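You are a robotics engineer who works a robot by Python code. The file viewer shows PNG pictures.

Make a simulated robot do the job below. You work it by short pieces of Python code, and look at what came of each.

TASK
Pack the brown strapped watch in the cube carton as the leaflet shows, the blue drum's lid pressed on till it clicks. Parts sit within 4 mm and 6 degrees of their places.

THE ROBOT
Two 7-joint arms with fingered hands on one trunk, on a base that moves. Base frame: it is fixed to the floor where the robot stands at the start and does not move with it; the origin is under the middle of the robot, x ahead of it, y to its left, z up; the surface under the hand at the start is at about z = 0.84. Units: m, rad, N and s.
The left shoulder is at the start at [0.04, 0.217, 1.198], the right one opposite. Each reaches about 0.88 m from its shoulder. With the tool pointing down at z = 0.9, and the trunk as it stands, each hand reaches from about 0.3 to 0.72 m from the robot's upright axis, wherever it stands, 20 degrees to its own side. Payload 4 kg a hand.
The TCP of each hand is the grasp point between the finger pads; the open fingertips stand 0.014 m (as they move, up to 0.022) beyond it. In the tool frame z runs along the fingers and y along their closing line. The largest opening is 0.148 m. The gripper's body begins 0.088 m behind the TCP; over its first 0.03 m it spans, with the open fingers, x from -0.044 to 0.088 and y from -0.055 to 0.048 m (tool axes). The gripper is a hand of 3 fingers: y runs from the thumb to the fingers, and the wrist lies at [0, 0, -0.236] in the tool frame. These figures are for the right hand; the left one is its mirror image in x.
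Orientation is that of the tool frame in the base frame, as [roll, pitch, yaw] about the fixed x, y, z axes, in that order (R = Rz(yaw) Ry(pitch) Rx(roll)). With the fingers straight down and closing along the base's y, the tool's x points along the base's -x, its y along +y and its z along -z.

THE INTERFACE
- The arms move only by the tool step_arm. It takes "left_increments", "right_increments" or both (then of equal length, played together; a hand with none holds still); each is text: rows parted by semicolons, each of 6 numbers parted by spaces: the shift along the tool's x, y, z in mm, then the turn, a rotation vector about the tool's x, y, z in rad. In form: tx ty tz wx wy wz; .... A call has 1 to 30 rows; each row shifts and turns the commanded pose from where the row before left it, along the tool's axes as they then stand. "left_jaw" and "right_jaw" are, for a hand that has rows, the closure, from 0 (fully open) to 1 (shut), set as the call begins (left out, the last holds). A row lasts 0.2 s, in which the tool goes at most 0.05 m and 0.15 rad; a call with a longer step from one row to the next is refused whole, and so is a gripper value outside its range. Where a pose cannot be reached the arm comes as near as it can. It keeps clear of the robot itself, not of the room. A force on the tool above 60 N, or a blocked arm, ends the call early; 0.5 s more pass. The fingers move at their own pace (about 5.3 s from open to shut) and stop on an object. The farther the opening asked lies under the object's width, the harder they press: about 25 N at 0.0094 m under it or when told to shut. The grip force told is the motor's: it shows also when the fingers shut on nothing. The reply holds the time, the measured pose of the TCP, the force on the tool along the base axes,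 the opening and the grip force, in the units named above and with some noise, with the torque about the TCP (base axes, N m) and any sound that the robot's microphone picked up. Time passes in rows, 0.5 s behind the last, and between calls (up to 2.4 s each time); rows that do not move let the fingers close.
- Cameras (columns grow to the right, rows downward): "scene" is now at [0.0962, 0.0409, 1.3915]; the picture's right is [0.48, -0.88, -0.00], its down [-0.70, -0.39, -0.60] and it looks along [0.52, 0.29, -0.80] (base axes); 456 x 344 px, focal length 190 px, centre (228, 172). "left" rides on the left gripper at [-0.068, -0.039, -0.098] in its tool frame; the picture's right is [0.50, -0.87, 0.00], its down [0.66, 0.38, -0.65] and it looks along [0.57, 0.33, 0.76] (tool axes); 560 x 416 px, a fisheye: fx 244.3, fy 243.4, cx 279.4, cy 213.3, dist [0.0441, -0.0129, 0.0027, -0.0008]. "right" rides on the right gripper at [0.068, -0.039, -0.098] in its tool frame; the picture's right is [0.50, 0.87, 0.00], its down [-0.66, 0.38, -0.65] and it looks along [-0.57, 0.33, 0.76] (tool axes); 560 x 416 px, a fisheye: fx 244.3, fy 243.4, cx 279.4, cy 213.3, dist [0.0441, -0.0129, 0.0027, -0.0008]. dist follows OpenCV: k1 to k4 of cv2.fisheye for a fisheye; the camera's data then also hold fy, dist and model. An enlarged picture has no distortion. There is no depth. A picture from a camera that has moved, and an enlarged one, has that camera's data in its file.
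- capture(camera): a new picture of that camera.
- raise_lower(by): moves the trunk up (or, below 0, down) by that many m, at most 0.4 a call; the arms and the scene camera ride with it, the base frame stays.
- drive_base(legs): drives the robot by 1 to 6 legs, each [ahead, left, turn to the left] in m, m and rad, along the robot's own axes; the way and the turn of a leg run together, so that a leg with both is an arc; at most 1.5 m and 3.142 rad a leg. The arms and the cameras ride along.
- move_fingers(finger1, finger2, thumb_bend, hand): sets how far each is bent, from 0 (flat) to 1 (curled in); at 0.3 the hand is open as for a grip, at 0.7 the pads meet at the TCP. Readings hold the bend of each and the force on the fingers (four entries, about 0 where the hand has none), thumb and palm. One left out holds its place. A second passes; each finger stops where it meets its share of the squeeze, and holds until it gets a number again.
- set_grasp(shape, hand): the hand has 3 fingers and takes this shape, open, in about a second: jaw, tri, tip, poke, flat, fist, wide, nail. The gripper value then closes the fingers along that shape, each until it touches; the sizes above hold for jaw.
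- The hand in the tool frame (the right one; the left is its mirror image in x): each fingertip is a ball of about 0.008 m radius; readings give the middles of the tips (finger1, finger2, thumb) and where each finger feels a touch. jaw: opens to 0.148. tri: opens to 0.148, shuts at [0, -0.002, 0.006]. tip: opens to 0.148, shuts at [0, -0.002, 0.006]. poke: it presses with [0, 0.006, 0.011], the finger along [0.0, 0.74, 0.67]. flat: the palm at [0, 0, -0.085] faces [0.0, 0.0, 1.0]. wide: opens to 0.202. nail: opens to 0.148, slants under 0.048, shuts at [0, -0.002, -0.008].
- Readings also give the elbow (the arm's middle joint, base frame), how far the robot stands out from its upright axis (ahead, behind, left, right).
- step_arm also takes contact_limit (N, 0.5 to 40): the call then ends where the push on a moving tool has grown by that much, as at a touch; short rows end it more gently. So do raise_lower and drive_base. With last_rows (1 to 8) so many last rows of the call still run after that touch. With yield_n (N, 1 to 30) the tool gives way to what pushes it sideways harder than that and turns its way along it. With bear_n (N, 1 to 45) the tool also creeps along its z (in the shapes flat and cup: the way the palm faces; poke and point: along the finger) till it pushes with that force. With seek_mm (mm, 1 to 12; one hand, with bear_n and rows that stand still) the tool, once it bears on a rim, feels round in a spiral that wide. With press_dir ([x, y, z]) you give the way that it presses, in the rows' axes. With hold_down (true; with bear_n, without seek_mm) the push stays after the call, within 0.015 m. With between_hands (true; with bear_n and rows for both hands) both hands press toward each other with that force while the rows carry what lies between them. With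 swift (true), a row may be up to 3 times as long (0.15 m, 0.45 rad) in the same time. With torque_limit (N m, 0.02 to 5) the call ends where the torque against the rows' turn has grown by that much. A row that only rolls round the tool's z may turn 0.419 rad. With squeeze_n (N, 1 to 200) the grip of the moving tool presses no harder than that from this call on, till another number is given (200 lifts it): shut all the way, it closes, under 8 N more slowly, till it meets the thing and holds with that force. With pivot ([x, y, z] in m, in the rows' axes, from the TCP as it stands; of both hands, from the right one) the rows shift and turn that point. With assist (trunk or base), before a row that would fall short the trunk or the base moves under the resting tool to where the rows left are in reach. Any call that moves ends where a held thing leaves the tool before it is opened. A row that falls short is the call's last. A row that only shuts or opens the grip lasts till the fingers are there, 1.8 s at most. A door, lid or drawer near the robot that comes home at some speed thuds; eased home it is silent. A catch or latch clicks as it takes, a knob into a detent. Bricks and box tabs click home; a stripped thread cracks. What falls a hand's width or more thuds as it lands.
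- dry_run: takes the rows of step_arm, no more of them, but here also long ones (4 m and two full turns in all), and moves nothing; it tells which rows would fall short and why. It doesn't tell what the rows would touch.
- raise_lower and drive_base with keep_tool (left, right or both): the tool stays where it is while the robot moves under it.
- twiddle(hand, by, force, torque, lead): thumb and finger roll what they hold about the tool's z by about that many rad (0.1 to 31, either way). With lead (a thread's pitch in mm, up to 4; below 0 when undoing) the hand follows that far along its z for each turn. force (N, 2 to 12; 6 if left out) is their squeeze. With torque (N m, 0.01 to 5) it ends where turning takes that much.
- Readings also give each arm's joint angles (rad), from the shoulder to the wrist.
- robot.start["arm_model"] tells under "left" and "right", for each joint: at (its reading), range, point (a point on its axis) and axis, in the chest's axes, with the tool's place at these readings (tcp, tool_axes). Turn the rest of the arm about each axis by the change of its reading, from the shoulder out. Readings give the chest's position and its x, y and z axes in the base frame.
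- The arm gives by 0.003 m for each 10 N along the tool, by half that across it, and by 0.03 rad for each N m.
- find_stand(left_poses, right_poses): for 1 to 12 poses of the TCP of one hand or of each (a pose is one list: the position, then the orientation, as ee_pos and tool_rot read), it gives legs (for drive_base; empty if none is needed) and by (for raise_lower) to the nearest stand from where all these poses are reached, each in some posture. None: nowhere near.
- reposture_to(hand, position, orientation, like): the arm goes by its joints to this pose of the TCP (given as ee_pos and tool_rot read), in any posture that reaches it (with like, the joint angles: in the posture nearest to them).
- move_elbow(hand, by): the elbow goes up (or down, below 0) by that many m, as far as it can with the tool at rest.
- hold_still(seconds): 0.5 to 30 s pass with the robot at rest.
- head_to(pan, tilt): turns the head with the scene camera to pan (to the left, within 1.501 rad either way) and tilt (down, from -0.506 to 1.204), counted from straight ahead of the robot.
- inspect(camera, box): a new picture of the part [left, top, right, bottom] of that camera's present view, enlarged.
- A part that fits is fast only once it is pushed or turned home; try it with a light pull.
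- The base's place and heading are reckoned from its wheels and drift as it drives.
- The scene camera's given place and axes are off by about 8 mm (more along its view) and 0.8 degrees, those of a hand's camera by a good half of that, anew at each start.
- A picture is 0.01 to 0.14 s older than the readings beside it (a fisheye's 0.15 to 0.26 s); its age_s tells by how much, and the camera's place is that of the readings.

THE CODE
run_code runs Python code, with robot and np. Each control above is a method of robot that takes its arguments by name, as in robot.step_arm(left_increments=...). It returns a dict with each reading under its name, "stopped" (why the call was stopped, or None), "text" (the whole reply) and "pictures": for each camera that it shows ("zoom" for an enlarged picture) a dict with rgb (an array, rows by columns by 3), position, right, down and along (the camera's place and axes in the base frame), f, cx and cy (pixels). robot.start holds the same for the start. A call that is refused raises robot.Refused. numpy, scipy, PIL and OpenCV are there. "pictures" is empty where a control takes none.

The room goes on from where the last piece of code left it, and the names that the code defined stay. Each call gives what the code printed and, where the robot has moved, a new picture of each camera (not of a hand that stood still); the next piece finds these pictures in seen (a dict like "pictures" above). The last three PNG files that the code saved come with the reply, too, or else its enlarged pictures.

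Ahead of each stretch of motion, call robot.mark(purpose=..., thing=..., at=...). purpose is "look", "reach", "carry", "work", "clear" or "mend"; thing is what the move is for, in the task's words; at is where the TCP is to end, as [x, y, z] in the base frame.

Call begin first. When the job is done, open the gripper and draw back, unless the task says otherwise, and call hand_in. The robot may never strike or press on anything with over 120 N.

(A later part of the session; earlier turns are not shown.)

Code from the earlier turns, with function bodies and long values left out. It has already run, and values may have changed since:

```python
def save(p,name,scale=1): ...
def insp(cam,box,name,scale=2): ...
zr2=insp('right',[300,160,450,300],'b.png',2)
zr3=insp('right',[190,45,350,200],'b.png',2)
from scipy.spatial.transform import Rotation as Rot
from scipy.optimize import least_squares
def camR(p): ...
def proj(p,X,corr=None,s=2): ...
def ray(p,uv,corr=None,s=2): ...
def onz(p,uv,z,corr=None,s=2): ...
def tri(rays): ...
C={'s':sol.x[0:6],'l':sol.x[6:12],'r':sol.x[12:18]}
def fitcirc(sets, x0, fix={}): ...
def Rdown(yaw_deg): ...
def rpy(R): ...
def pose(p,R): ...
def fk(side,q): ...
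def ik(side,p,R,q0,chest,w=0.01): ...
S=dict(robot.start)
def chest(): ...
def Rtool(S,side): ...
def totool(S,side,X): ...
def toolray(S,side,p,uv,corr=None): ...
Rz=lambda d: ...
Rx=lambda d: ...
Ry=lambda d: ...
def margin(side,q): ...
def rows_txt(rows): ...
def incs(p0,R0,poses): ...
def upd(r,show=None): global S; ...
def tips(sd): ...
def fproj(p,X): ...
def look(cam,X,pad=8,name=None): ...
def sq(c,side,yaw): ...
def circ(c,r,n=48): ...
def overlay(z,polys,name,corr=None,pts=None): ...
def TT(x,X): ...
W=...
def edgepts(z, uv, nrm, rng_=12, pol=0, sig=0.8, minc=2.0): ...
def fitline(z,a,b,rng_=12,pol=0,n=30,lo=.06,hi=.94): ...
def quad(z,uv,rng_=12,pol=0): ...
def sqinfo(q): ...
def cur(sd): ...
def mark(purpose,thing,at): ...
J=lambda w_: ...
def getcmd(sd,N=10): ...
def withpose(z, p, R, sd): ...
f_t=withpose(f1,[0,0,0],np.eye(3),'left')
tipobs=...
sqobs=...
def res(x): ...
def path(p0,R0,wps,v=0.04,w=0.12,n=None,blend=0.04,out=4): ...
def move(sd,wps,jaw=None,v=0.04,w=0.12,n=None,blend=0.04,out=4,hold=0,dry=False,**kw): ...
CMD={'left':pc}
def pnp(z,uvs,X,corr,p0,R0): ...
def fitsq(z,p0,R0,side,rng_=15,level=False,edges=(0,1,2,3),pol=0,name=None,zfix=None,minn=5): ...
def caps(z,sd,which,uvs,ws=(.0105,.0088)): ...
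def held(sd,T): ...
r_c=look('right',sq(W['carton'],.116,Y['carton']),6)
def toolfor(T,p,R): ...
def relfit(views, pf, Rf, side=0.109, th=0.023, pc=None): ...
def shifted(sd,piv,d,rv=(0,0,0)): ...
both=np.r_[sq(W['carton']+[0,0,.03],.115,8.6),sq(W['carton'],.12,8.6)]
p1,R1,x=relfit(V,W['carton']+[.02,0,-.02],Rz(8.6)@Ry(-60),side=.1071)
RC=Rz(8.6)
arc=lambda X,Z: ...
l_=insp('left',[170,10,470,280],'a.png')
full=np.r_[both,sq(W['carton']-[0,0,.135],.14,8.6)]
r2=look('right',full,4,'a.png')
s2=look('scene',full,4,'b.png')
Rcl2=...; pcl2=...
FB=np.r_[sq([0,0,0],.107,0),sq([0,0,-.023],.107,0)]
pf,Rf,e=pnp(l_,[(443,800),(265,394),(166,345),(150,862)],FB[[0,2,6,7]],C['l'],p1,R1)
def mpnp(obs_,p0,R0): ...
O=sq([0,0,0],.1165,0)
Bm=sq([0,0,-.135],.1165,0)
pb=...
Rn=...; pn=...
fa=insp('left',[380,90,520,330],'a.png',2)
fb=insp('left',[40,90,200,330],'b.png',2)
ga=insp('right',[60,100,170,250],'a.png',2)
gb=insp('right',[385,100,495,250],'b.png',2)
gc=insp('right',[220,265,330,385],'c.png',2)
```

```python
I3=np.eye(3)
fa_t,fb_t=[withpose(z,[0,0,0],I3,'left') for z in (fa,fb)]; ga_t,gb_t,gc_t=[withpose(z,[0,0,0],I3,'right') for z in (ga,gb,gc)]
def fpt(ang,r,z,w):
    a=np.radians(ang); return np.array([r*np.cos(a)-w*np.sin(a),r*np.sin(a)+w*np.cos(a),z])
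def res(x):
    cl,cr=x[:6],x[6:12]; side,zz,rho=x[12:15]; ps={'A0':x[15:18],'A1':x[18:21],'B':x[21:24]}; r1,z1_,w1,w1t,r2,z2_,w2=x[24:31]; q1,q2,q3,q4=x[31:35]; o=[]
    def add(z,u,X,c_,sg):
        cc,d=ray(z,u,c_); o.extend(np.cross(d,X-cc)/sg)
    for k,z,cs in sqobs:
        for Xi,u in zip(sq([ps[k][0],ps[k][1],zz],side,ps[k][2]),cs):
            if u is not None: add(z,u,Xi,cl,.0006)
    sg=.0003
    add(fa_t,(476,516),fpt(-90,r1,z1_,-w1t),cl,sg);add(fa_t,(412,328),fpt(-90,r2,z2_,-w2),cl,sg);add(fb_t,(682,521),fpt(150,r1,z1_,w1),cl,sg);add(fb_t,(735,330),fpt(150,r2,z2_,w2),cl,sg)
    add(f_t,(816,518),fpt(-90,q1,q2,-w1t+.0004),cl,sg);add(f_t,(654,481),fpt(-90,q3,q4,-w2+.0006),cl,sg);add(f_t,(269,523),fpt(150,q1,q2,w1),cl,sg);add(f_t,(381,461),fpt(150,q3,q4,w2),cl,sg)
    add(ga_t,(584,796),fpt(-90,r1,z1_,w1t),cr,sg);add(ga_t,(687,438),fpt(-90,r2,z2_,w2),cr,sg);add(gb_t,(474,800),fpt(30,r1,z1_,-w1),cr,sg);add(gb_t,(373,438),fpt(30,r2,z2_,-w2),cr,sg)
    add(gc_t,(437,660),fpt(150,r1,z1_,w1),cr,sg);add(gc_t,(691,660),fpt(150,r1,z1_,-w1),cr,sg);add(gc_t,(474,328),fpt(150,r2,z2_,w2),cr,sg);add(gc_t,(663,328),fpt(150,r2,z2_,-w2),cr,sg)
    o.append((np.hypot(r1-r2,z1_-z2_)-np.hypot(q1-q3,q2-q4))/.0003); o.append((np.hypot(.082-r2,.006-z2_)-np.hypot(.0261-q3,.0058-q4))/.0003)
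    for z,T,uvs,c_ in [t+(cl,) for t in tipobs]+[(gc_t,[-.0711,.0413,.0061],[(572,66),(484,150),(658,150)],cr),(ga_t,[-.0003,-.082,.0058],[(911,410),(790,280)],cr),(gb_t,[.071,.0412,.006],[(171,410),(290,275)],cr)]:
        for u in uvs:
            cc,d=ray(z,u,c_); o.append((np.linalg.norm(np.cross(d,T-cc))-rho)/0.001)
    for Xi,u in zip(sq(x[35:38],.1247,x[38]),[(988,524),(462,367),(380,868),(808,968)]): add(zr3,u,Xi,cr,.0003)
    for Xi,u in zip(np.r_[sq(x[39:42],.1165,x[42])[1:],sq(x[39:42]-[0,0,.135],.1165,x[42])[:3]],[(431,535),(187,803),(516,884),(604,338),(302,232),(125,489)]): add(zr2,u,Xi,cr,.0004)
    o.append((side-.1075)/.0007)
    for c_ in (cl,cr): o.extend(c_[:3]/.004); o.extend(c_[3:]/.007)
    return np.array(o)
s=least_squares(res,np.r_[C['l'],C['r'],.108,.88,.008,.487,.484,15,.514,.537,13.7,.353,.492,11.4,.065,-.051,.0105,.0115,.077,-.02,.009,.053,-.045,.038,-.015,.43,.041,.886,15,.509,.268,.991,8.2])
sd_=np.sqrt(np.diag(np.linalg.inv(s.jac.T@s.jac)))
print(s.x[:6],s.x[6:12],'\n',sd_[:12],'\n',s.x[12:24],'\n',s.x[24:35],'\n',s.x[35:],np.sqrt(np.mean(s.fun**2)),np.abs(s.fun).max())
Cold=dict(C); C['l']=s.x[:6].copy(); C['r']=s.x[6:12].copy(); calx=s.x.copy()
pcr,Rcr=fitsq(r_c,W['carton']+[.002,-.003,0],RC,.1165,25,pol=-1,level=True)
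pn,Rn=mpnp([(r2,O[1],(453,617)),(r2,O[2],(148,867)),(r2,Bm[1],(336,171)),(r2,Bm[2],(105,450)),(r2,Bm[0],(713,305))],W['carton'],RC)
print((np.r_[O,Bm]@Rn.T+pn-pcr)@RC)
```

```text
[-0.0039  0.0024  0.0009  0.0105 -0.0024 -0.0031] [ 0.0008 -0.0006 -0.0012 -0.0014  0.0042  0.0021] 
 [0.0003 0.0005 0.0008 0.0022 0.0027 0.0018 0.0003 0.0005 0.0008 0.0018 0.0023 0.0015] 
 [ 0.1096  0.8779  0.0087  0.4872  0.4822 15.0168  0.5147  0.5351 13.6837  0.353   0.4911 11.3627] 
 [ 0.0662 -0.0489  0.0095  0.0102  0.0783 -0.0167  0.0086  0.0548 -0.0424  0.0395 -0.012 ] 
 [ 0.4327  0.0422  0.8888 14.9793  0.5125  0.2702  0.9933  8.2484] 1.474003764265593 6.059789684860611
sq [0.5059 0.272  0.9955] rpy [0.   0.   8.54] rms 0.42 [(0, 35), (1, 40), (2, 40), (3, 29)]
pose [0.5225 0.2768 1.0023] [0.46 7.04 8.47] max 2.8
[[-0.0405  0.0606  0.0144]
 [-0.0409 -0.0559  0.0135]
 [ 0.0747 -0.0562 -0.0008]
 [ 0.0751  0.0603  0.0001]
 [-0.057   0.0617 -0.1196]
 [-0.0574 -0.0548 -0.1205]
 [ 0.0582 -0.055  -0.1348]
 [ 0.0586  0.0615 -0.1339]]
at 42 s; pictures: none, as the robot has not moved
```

```python
tip2=np.array([-.0711,.0413,.0061]); hd=35
RH=Rz(hd)@Ry(-20)@Rz(-hd)@Rdown(hd-30)
rimpt=pn+Rn@[-.0568,.005,0]
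g=(rimpt+[0,0,.008+.012]-RH@tip2,RH); print(g[0],g[0]+RH@[0,0,-.236])
CMD['right']=None
wp=[(g[0]+[-.01,-.03,.04],RH),g]
move('right',wp,dry=True)
mark('mend','cube carton',g[0]+[-.017,0,-.026])
r=move('right',wp,v=0.035,blend=.05)
r_=insp('right',[170,170,400,380],'c.png'); r_['cam']='r'; l_=insp('left',[170,10,470,280],'a.png'); l_['cam']='l'
p0,R0=cur('right'); T2=p0+R0@tip2
overlay(r_,[O@Rn.T+pn,np.array([T2,T2-[0,0,.02]])],'c.png',C['r'])
```

```text
[0.4011 0.2277 1.0069] [0.335  0.1814 1.2287]
cmd right [0.3824 0.0039 1.1427] fit 0.0006 meas-cmd [ 0.0016 -0.001  -0.0011] [ 0.0014 -0.0008 -0.0001]
11 every row is in reach
right fingertips at the last pose, as now bent (base frame): [[0.331, 0.265, 0.987], [0.466, 0.273, 1.029], [0.412, 0.149, 0.987]]
right joints allow a turn about the tool's z of : [0.524, -6.283]
t=45.6 right pos [0.4037, 0.2269, 1.0057] yaw 6.47 z [ 0.28   0.195 -0.94 ] F [0.1, 0.0, -0.5] M [0.03, 0.03, 0.0] w 0.1477 grip 0.0 ff [0.0, 0.0, 0.0, 0.0, 0.0, 0.0]
   rows 12 meas-target [ 0.0026 -0.0008 -0.0012]
at 46 s; pictures: scene, right, a.png, c.png
```

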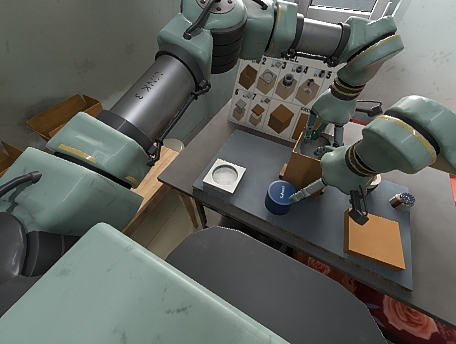

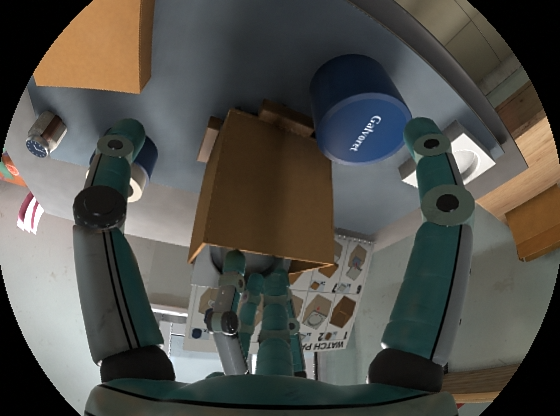

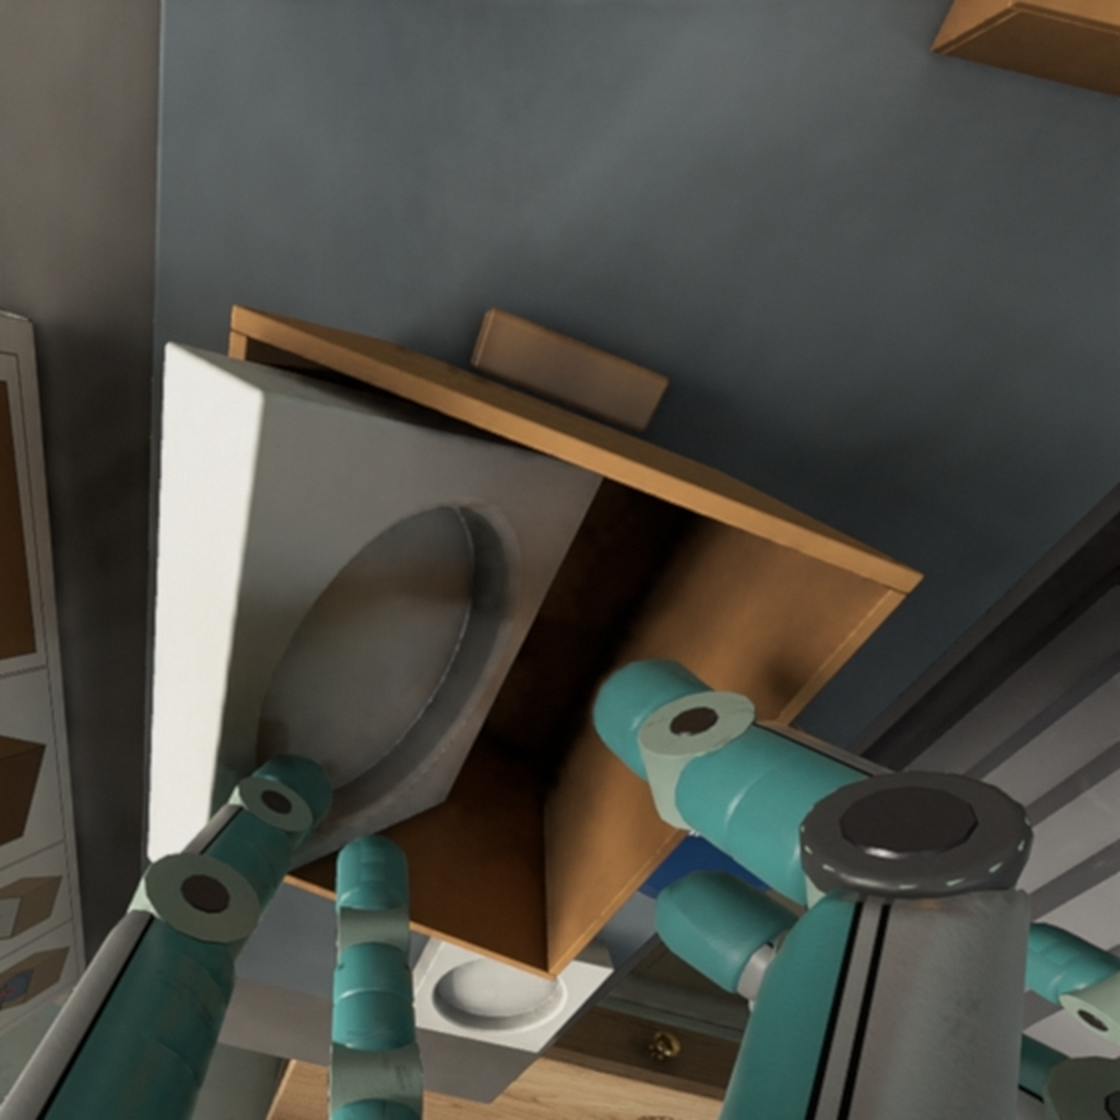

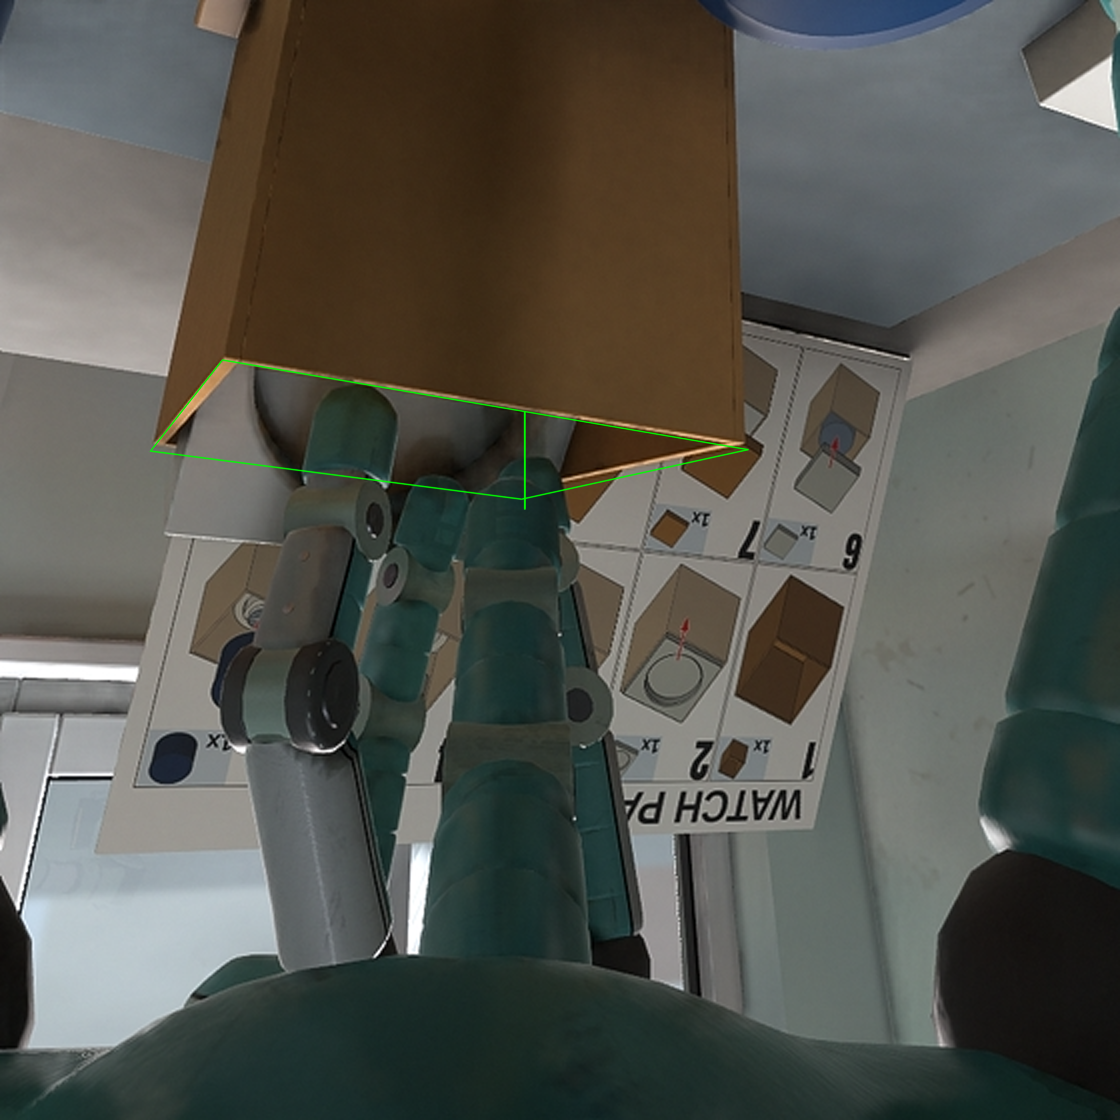

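```python
pf,Rf,e=pnp(l_,[(444,799),(266,392),(167,343),(151,861)],FB[[0,2,6,7]],C['l'],pf,Rf); print(pf,Rot.from_matrix(Rf).as_euler('xyz',degrees=True),e)
pL,RL=cur('left'); TL=np.array(S['left_fingertips'])@RL.T+pL
print('tips in foam frame',(TL-pf)@Rf)
XI=np.r_[O[:3],sq([0,0,0],.1107,0)[1:3]]; uvs=[(554,979),(925,577),(233,305),(895,590),(248,337)]
Rn2=RC@Ry(7.1)
s=least_squares(lambda x:(proj(l_,XI@Rn2.T+x,C['l'])-uvs).ravel(),pn); pnl=s.x; print('carton(left)',pnl,np.abs(s.fun).max())
rim=pnl+Rn2@[.0554,0,0]; print('far rim in foam frame',(rim-pf)@Rf,'tip1-rim',(TL[0]-rim)@RC)
nr=pnl+Rn2@[-.0568,0,0]; print('right tip vs near rim',(onz(l_,(700,912),nr[2]+.019,C['l'])-nr)@RC, (T2-rimpt)@RC)
fc=caps(l_,'left','f',[(205,892),(277,802)]); print(fc)
for r__,z__ in fc: print((pL+RL@fpt(150,r__,z__,-.003)-pf)@Rf,(pL+RL@fpt(150,r__,z__,-.003)-rim)@RC)
```

```text
[0.5372 0.2822 0.9776] [  0.6019 -50.9228   8.7986] 0.3113576026439091
tips in foam frame [[ 0.0306  0.0179  0.0046]
 [ 0.0161  0.0328  0.0217]
 [-0.0059 -0.0258  0.0507]]
carton(left) [0.5259 0.2795 0.9996] 2.762621970416717
far rim in foam frame [ 0.0391 -0.0014 -0.0241] tip1-rim [-0.0279  0.0189  0.0116]
right tip vs near rim [-0.0016  0.0036  0.019 ] [ 0.0025 -0.0012  0.0187]
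[[ 0.0343 -0.0438]
 [ 0.0264 -0.0139]]
[0.0847 0.0074 0.0326] [-0.0153  0.0082  0.0712]
[0.0581 0.0116 0.0175] [-0.0204  0.0125  0.0411]
at 46 s; pictures: none, as the robot has not moved
```

```python
def move2(pl,pr,jl=None,jr=None,dry=False,**kw):
    n=max(len(pl),len(pr)); pl=list(pl)+[pl[-1]]*(n-len(pl)); pr=list(pr)+[pr[-1]]*(n-len(pr))
    a={'left_increments':rows_txt(incs(*CMD['left'],pl)),'right_increments':rows_txt(incs(*CMD['right'],pr))}
    if dry: print(n,robot.dry_run(**a)['text']); return
    if jl is not None: a['left_jaw']=float(jl)
    if jr is not None: a['right_jaw']=float(jr)
    r=upd(robot.step_arm(**a,**kw),['left','right']); print('   rows',n,np.array(S['left_ee_pos'])-pl[-1][0],np.array(S['right_ee_pos'])-pr[-1][0])
    CMD['left'],CMD['right']=(None,None) if r.get('stopped') else (pl[-1],pr[-1]); return r
(pl0,Rl0),(pr0,Rr0)=CMD['left'],CMD['right']
mm=lambda X,Z,Y_=0: RC@np.array([X,Y_,Z])/1000
RP=[(0.7,-3),(1.5,-6.5),(1.5,-9.5),(1.5,-12)]+[(1.5-16.5*u,-12-14.5*u) for u in np.linspace(0,1,11)[1:]]
LP=[(0,0)]*4+[(0,np.interp(u,[0,.5,1],[0,5.5,8.5])) for u in np.linspace(0,1,11)[1:]]
mark('mend','cube carton',pr0+mm(*RP[-1]))
r=move2([(pl0+mm(*a),Rl0) for a in LP],[(pr0+mm(*a),Rr0) for a in RP],contact_limit=9); tips('left')
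r_=insp('right',[170,80,400,330],'c.png'); r_['cam']='r'; l_=insp('left',[170,10,470,280],'a.png'); l_['cam']='l'
```

```text
left_touch : [[-0.0115, 0.018, 0.023], None, None]
right_touch : [None, [-0.0805, 0.0407, 0.0123], None]
left joints allow a turn about the tool's z of : [1.222, -5.236]
right joints allow a turn about the tool's z of : [0.524, -6.283]
t=49.0 left pos [0.5328, 0.2986, 1.027] yaw -35.52 z [ 0.071  0.09  -0.993] F [-0.5, 0.1, -0.2] M [-0.03, 0.02, 0.01] w 0.0582 grip 0.0 ff [0.6, 0.1, 0.0, 0.0, 0.1, 0.1]
t=49.0 right pos [0.3878, 0.2258, 0.9802] yaw 6.55 z [ 0.282  0.198 -0.939] F [-0.1, 0.3, 1.0] M [0.02, -0.08, 0.0] w 0.1478 grip 0.0 ff [0.0, 0.6, 0.0, 0.0, 0.0, 0.0]
   rows 14 [-0.0004  0.0001 -0.0002] [ 0.0015  0.0003 -0.0002]
left fingers bend [0.61, 0.6, 0.43] r [0.0175 0.0164 0.06  ] z [0.0135 0.0149 0.0065]
at 49 s; pictures: scene, right, left, c.png, a.png
```

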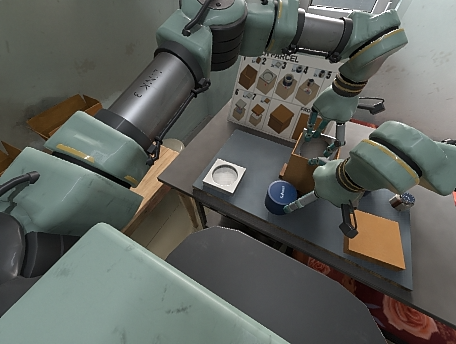

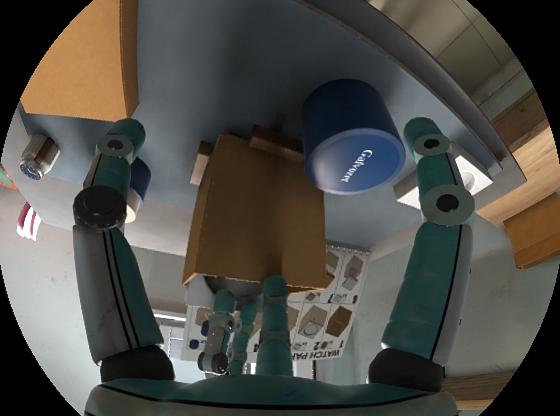

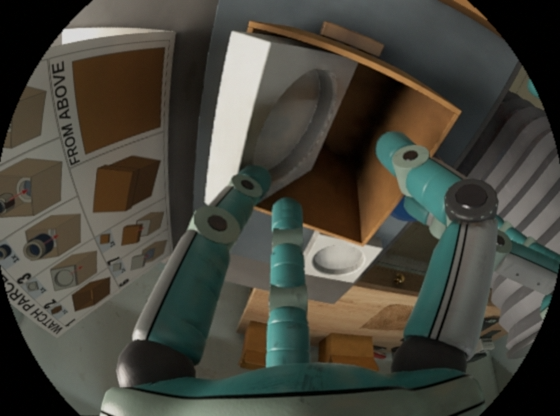

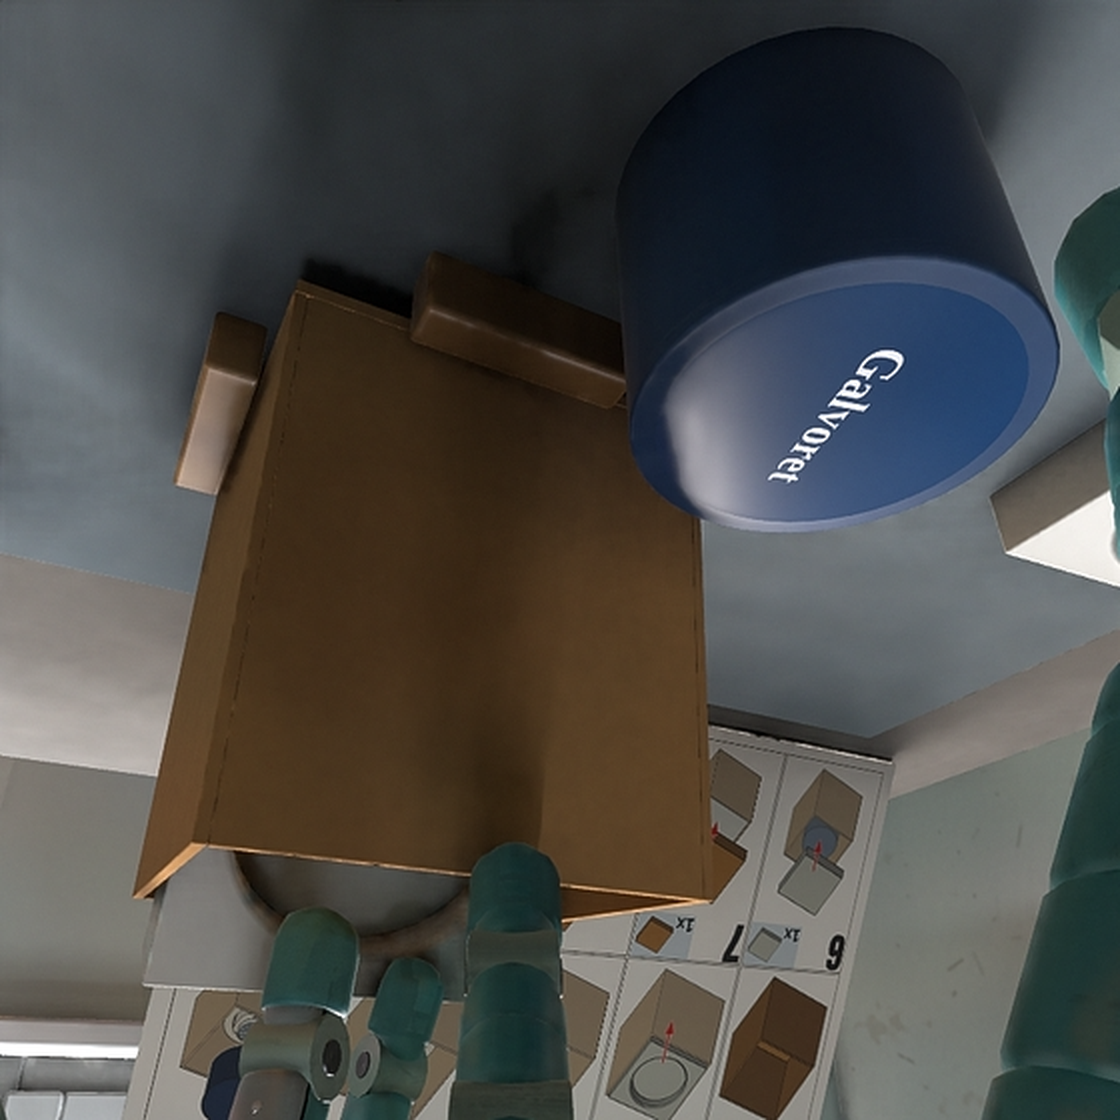

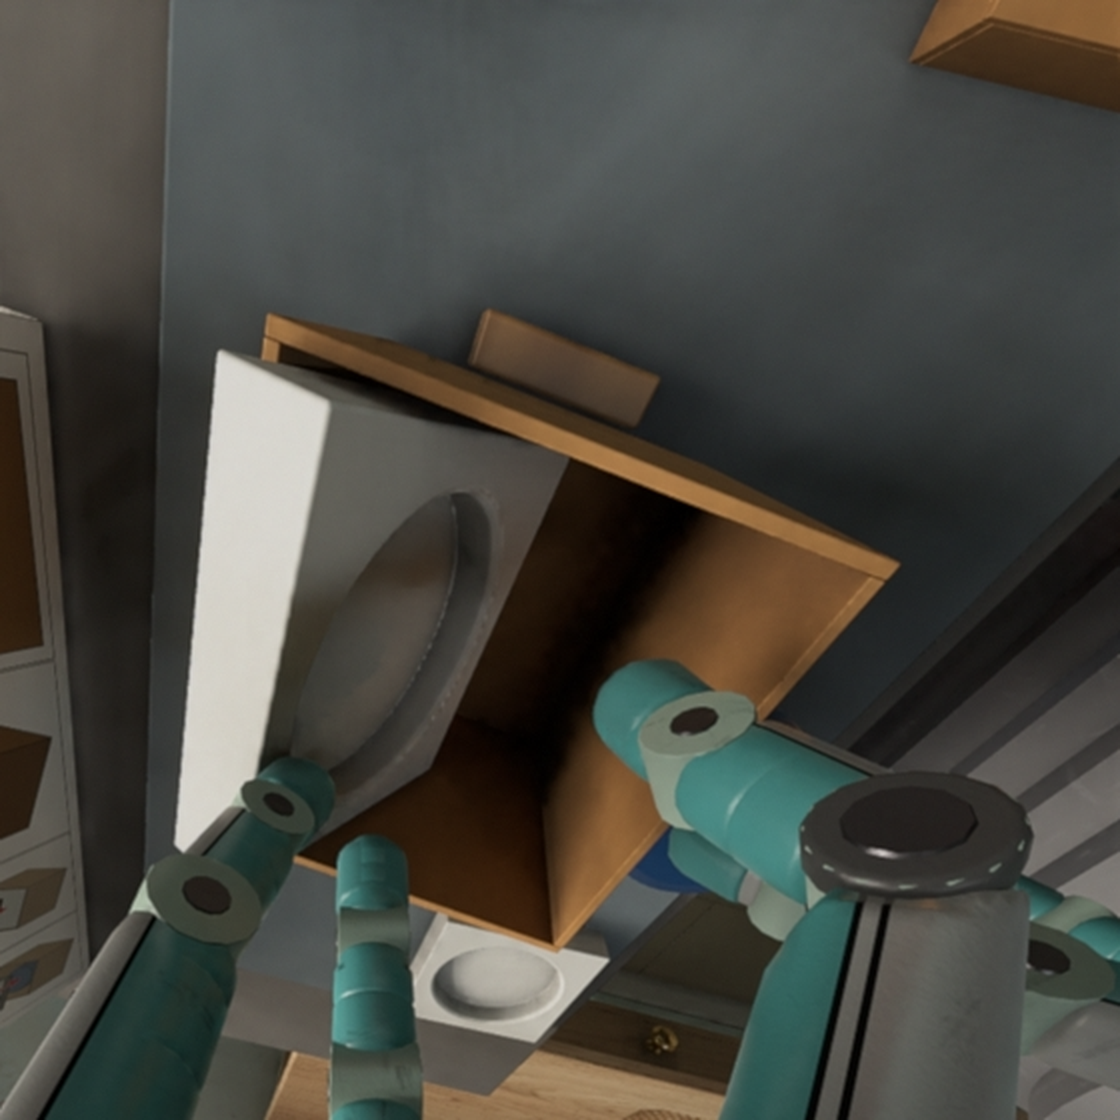

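```python
pf,Rf,e=pnp(l_,[(431,768),(330,402),(218,350),(175,846)],FB[[0,2,6,7]],C['l'],pf,Rf); print(pf,Rot.from_matrix(Rf).as_euler('xyz',degrees=True),e)
pL,RL=cur('left'); TL=np.array(S['left_fingertips'])@RL.T+pL; print(S['left_fingertips'])
print('tips in foam frame',(TL-pf)@Rf,'touch',(pL+RL@[-0.0115,0.018,0.023]-pf)@Rf)
pn,Rn=mpnp([(r_,O[1],(193,840)),(r_,O[2],(133,897)),(r_,O[0],(712,902)),(r_,Bm[1],(298,280))],pn,Rn)
uvs=[(559,950),(901,565),(267,313),(872,577),(281,344)]
s=least_squares(lambda x:(proj(l_,XI@Rn.T+x,C['l'])-uvs).ravel(),pn); pnl=s.x; print('carton(left)',pnl,np.abs(s.fun).max())
rim=pnl+Rn@[.0554,0,0]; print('far rim in foam frame',(rim-pf)@Rf,'tip1-rim',(TL[0]-rim)@RC)
p0,R0=cur('right'); T2=p0+R0@S['right_fingertips'][1]; print('right tip vs near rim',(T2-(pn+Rn@[-.0568,0,0]))@RC,(p0+R0@[-0.0805,0.0407,0.0123]-(pn+Rn@[-.0568,0,0]))@RC)
print('foam corners rel far rim',(FB@Rf.T+pf-rim)@RC)
```

```text
[0.5347 0.2823 0.9724] [  0.0232 -58.344    8.4185] 0.7063270142402018
[[-0.0129, 0.0118, 0.0135], [0.015, 0.0067, 0.0149], [-0.0005, -0.06, 0.0065]]
tips in foam frame [[ 0.0463  0.017   0.0062]
 [ 0.0322  0.0328  0.0251]
 [ 0.0142 -0.0263  0.0557]] touch [ 0.041   0.0231 -0.0019]
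pose [0.5201 0.2775 0.9974] [0.28 5.23 8.52] max 1.7
carton(left) [0.5206 0.2795 0.9977] 3.9381894594209825
far rim in foam frame [ 0.0387 -0.0007 -0.0241] tip1-rim [-0.0217  0.0177  0.0223]
right tip vs near rim [-0.01    0.0041  0.0004] [-0.0002  0.0036 -0.0029]
foam corners rel far rim [[-0.0687  0.0544 -0.0659]
 [-0.069  -0.0526 -0.0659]
 [-0.0129 -0.0528  0.0252]
 [-0.0126  0.0542  0.0252]
 [-0.0491  0.0543 -0.0779]
 [-0.0494 -0.0527 -0.0779]
 [ 0.0067 -0.0529  0.0131]
 [ 0.007   0.0541  0.0132]]
at 49 s; pictures: none, as the robot has not moved
```

```python
pr0,Rr0=cur('right'); Rr0=CMD['right'][1]
RP=[(-2.5,2),(-2.5,8),(0,14),(7,15),(12,14),(13,11),(13,8.5),(12.5,6.5),(11.5,5)]
mark('mend','cube carton',pr0+mm(*RP[-1]))
ps=[(pr0+mm(*a),Rr0) for a in RP]
r=upd(robot.step_arm(right_increments=rows_txt(incs(*CMD['right'],ps))),['left','right']); CMD['right']=ps[-1]
print((cur('right')[0]-pr0)@RC)
r_=insp('right',[170,80,400,330],'c.png'); r_['cam']='r'; l_=insp('left',[170,10,470,280],'a.png'); l_['cam']='l'
```

```text
left_touch : [[-0.0121, 0.0182, 0.0236], None, None]
right_touch : [None, [-0.0688, 0.0398, 0.0117], None]
right joints allow a turn about the tool's z of : [0.524, -6.283]
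t=51.4 left pos [0.5328, 0.2987, 1.027] yaw -35.52 z [ 0.071  0.09  -0.993] F [-0.7, -0.7, 0.8] M [-0.02, 0.01, -0.03] w 0.058 grip 0.4 ff [0.7, 0.1, 0.0, 0.0, 0.0, 0.1]
t=51.4 right pos [0.3997, 0.2281, 0.9867] yaw 6.49 z [ 0.282  0.195 -0.94 ] F [-0.7, 0.3, 0.2] M [0.0, -0.06, 0.04] w 0.1475 grip 0.1 ff [0.0, 0.5, 0.0, 0.0, 0.0, 0.0]
[0.0121 0.0005 0.0065]
at 51 s; pictures: scene, right, c.png, a.png
```

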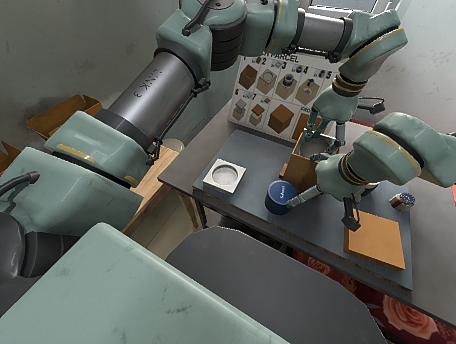

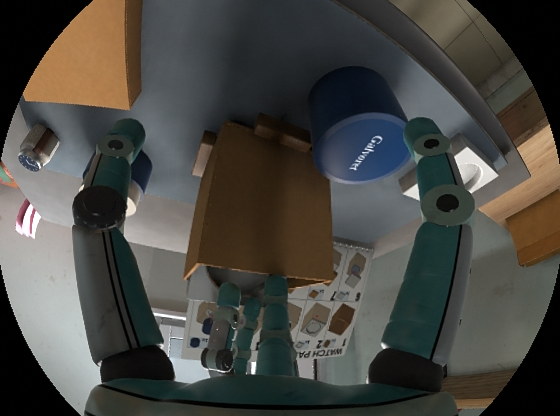

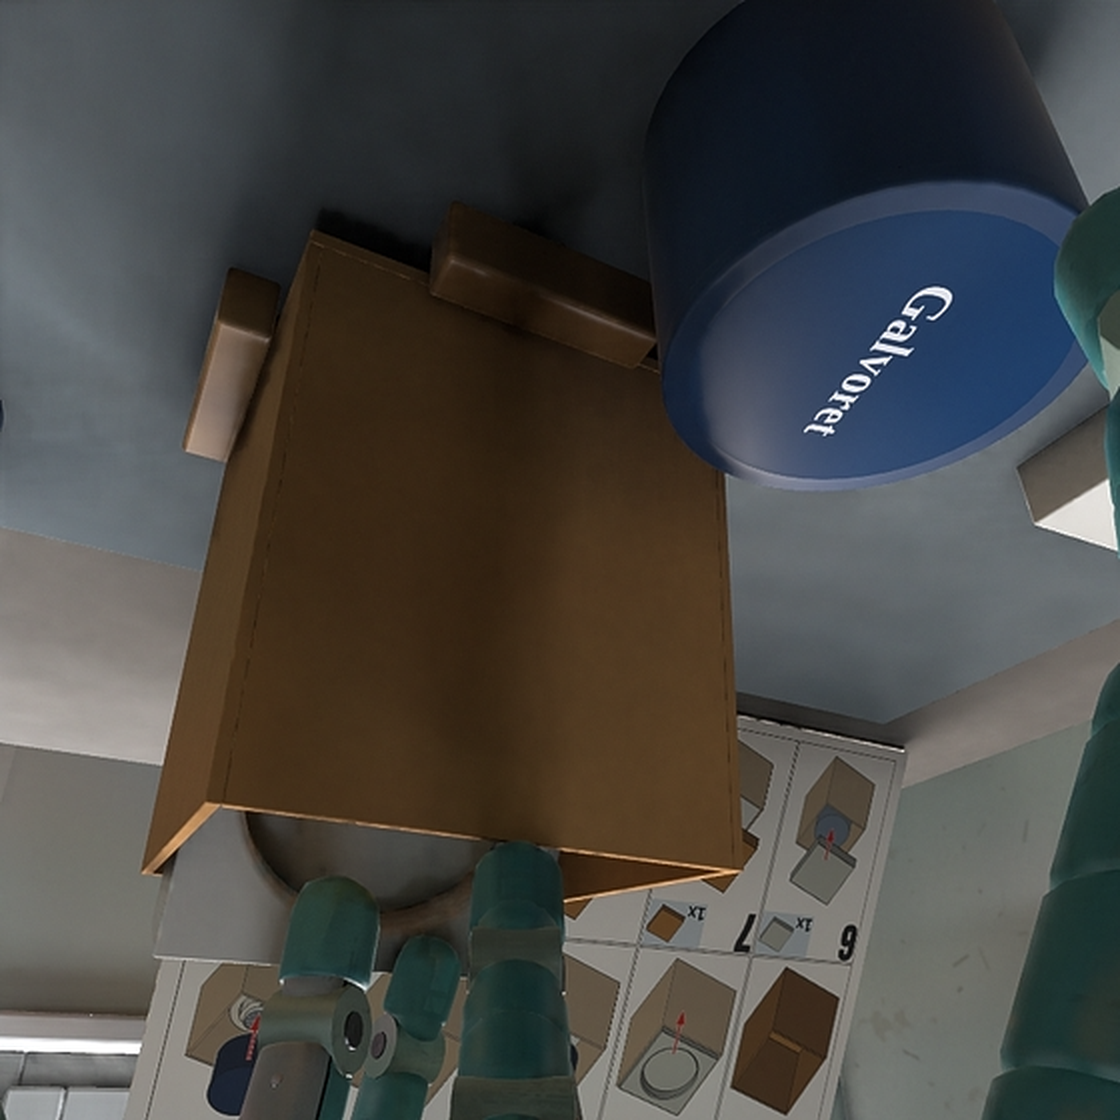

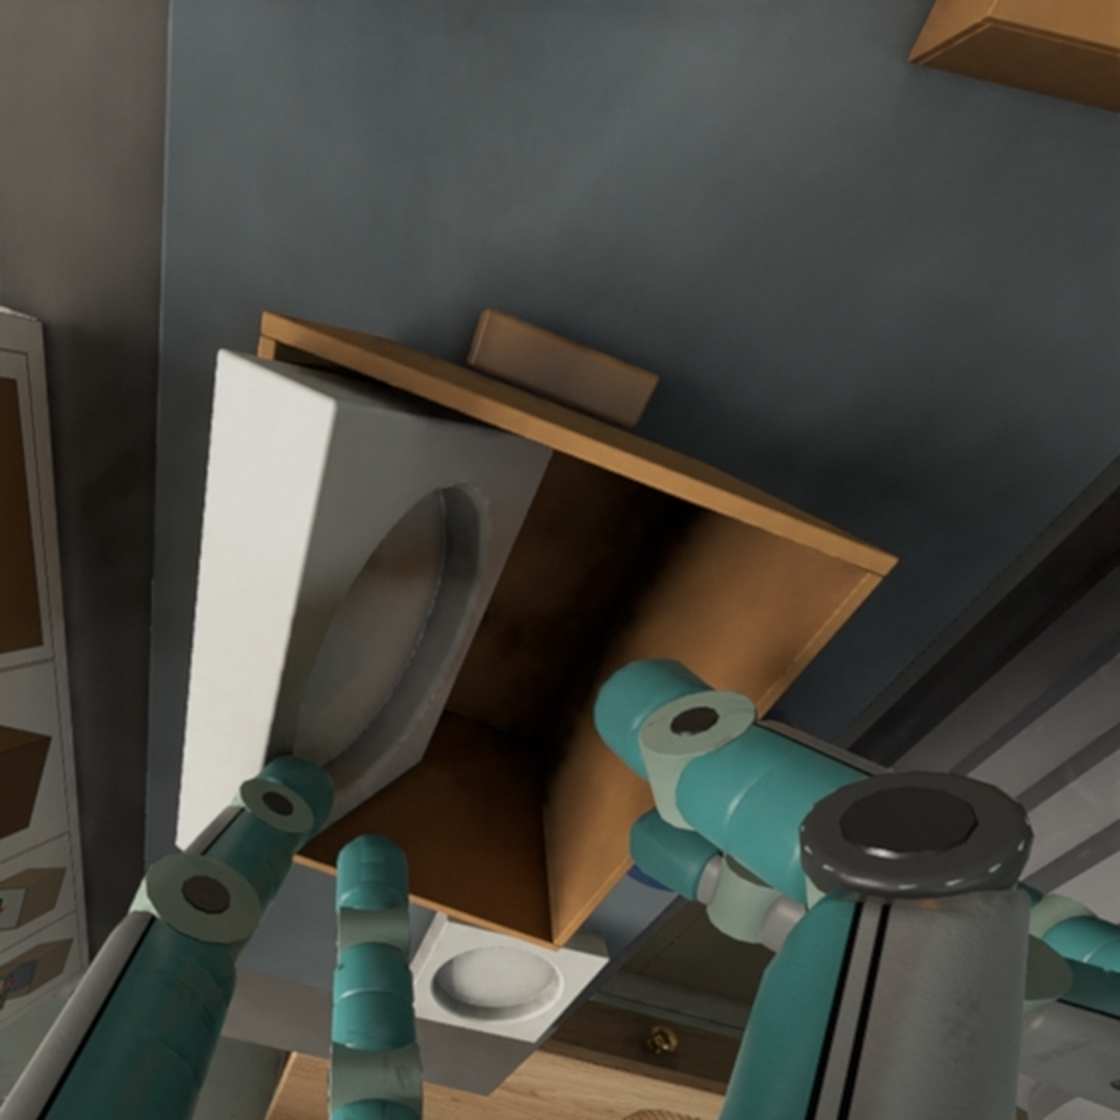

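```python
(pl0,Rl0),(pr0,Rr0)=CMD['left'],CMD['right']
us=np.linspace(0,1,9)[1:]
RP=[(-11*u,-10.5*u) for u in us]; LP=[(0,np.interp(u,[0,.35,1],[0,0,3])) for u in us]
mark('mend','cube carton',pr0+mm(*RP[-1]))
r=move2([(pl0+mm(*a),Rl0) for a in LP],[(pr0+mm(*a),Rr0) for a in RP],contact_limit=9); tips('left')
r_=insp('right',[170,80,400,330],'c.png'); r_['cam']='r'; l_=insp('left',[170,10,470,280],'a.png'); l_['cam']='l'
```

```text
left_touch : [[-0.0093, 0.0145, 0.0219], None, None]
right_touch : [None, [-0.0688, 0.0399, 0.0118], None]
left joints allow a turn about the tool's z of : [1.222, -5.236]
right joints allow a turn about the tool's z of : [0.524, -6.283]
t=53.5 left pos [0.5315, 0.2981, 1.0307] yaw -35.59 z [ 0.07   0.091 -0.993] F [-2.5, -0.9, 2.9] M [0.0, 0.01, 0.02] w 0.0545 grip 1.3 ff [3.3, 0.0, 0.1, 0.1, 0.0, 0.1]
t=53.5 right pos [0.3878, 0.2242, 0.975] yaw 6.53 z [ 0.283  0.196 -0.939] F [0.0, 0.0, 2.3] M [0.04, -0.12, 0.03] w 0.1479 grip 0.1 ff [0.0, 1.7, 0.1, 0.1, 0.0, 0.1]
   rows 8 [-0.0017 -0.0004  0.0005] [-0.0005 -0.0017  0.0003]
left fingers bend [0.63, 0.6, 0.42] r [0.0121 0.0164 0.0586] z [0.0138 0.0149 0.0055]
at 54 s; pictures: scene, right, left, c.png, a.png
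```

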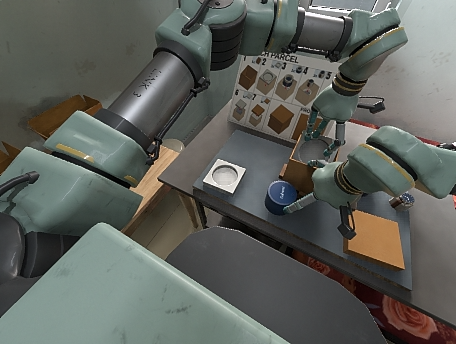

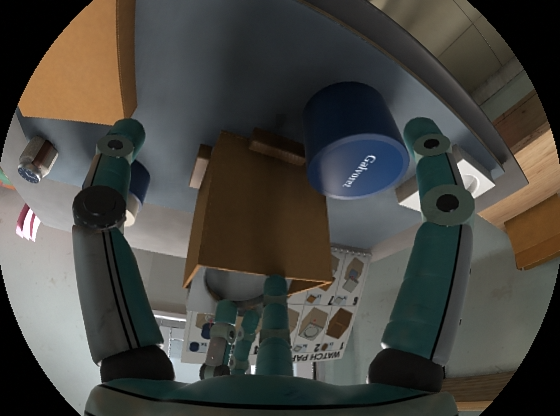

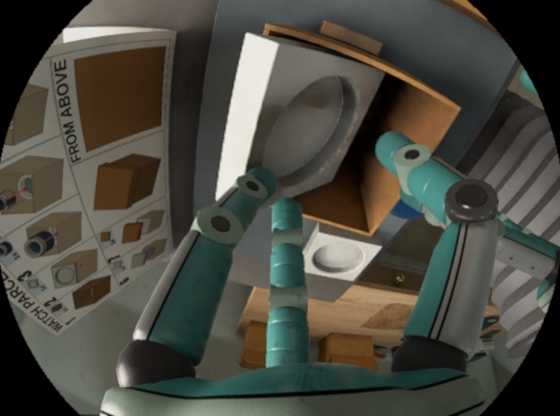

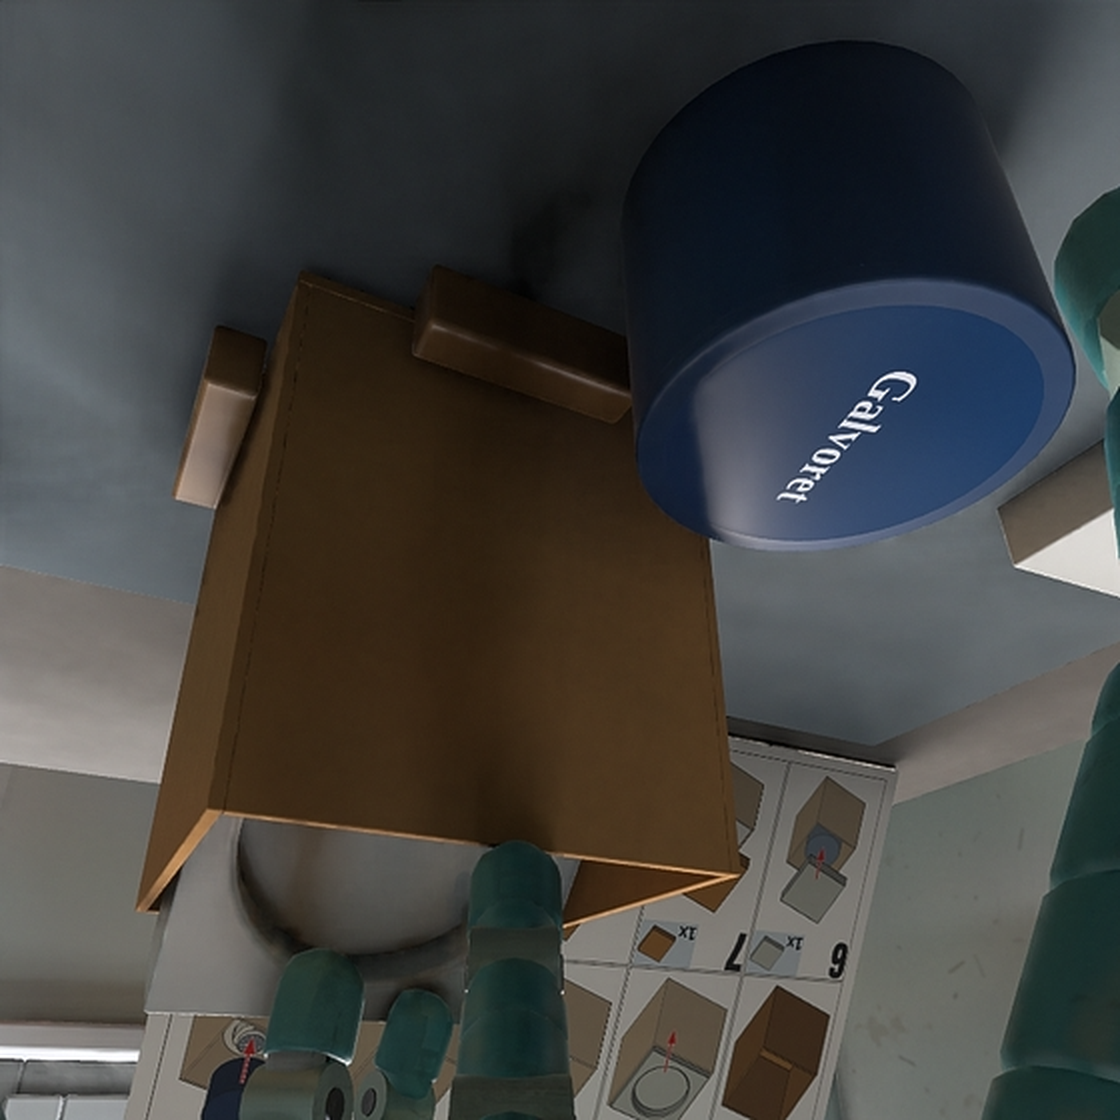

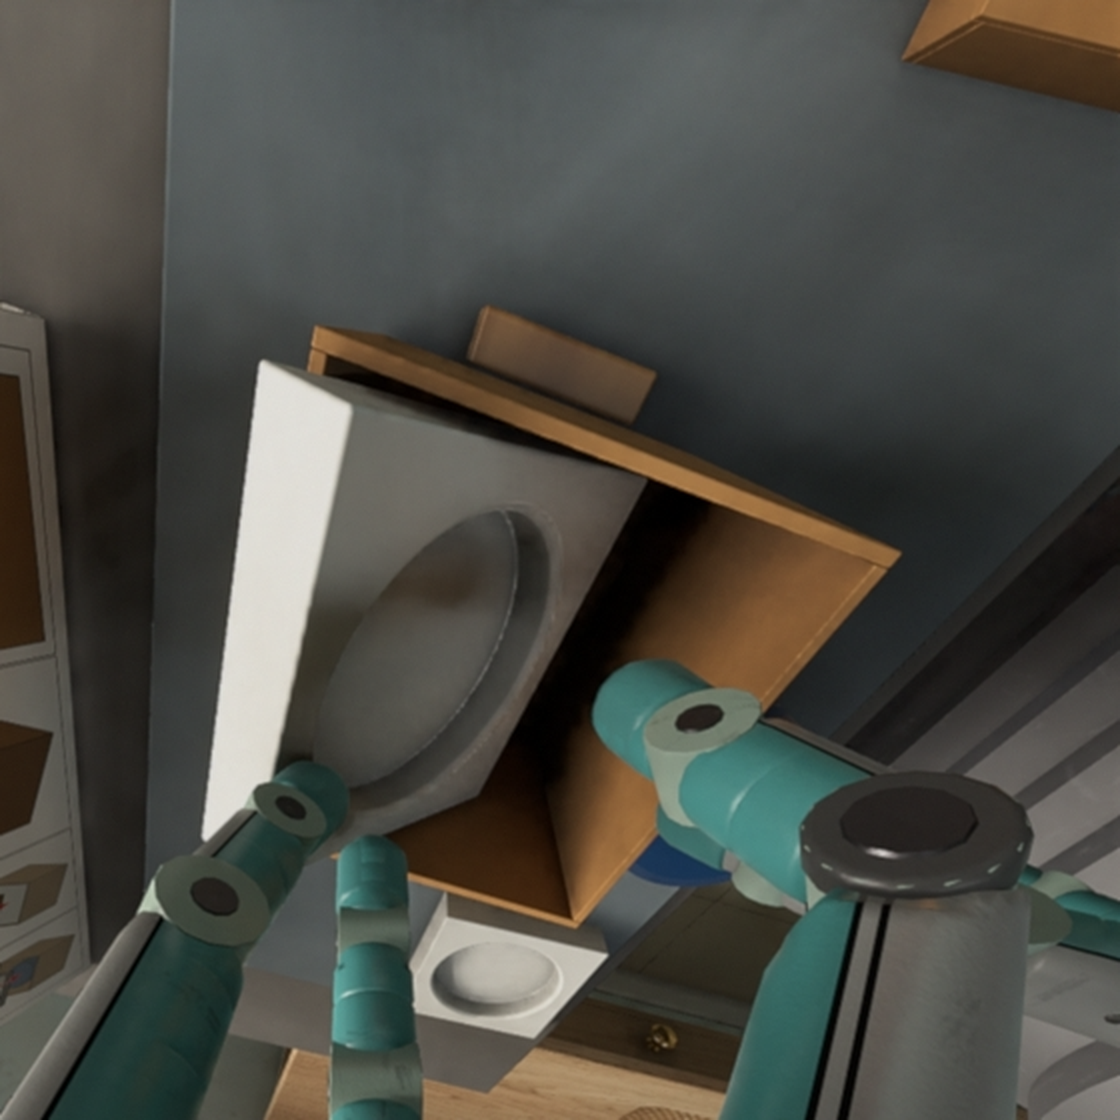

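```python
def state(fuv,fidx,cuv):
    global pf,Rf,pnl,Rn,rim,TL
    pf,Rf,e=pnp(l_,fuv,FB[fidx],C['l'],pf,Rf); print('foam',pf,Rot.from_matrix(Rf).as_euler('xyz',degrees=True),e)
    pL,RL=cur('left'); TL=np.array(S['left_fingertips'])@RL.T+pL
    print('tips in foam frame\n',(TL-pf)@Rf)
    ii=[i for i,u in enumerate(cuv) if u is not None]
    s=least_squares(lambda x:(proj(l_,XI[ii]@Rn.T+x,C['l'])-[cuv[i] for i in ii]).ravel(),pn); pnl=s.x; print('carton(left)',pnl,np.abs(s.fun).max())
    rim=pnl+Rn@[.0554,0,0]; print('far rim in foam frame',(rim-pf)@Rf,'tip1-rim',(TL[0]-rim)@RC)
pn,Rn=mpnp([(r_,O[1],(208,806)),(r_,O[2],(135,911)),(r_,O[0],(740,875)),(r_,Bm[1],(301,271))],pn,Rn)
state([(477,797),(353,405),(261,360),(203,838)],[0,2,6,7],[(577,927),(903,552),(314,325),(873,564),(327,354)])
```

```text
pose [0.511  0.2757 0.9929] [0.32 0.58 8.66] max 1.9
foam [0.5233 0.282  0.9794] [  0.5599 -47.7943   8.2483] 0.8116438199861591
tips in foam frame
 [[ 0.0445  0.0166  0.0083]
 [ 0.0312  0.0313  0.0206]
 [ 0.0094 -0.0266  0.0481]]
carton(left) [0.5125 0.279  0.9935] 1.8095224216737051
far rim in foam frame [ 0.0398 -0.0013 -0.0238] tip1-rim [-0.0206  0.0177  0.0251]
at 54 s; pictures: none, as the robot has not moved
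```

```python
(pl0,Rl0),(pr0,Rr0)=CMD['left'],CMD['right']
us=np.linspace(0,1,11)[1:]
RP=[(-min(1,3*u)*1.0,-min(1,3*u)*1.6) for u in us]; LP=[(19.5*u,np.interp(u,[0,.33,.64,1],[0,2.6,4.3,4.8])) for u in us]
mark('mend','bottom foam insert',pl0+mm(*LP[-1]))
r=move2([(pl0+mm(*a),Rl0) for a in LP],[(pr0+mm(*a),Rr0) for a in RP],contact_limit=12); tips('left')
r_=insp('right',[170,80,400,330],'c.png'); r_['cam']='r'; l_=insp('left',[170,10,470,280],'a.png'); l_['cam']='l'
```

```text
left_touch : [[-0.0155, 0.0086, 0.0225], [0.0194, 0.0084, 0.023], None]
right_touch : [None, [-0.0695, 0.0398, 0.0125], None]
left joints allow a turn about the tool's z of : [1.047, -5.236]
right joints allow a turn about the tool's z of : [0.524, -6.283]
t=55.9 left pos [0.5513, 0.3031, 1.0364] yaw -35.54 z [ 0.067  0.089 -0.994] F [-0.3, 0.2, 2.2] M [0.04, 0.02, 0.04] w 0.0575 grip 1.4 ff [1.1, 1.1, 0.0, 0.0, 0.0, 0.0]
t=55.9 right pos [0.3874, 0.2246, 0.9736] yaw 6.53 z [ 0.283  0.196 -0.939] F [-0.8, 0.1, 1.1] M [0.09, -0.13, 0.01] w 0.1476 grip 0.0 ff [0.0, 1.8, 0.0, 0.0, 0.0, 0.0]
   rows 10 [-0.0012  0.0017  0.0014] [ 0.0001 -0.0011  0.0005]
left fingers bend [0.62, 0.6, 0.43] r [0.0157 0.0164 0.0604] z [0.0139 0.0149 0.0059]
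at 56 s; pictures: scene, left, c.png, a.png
```

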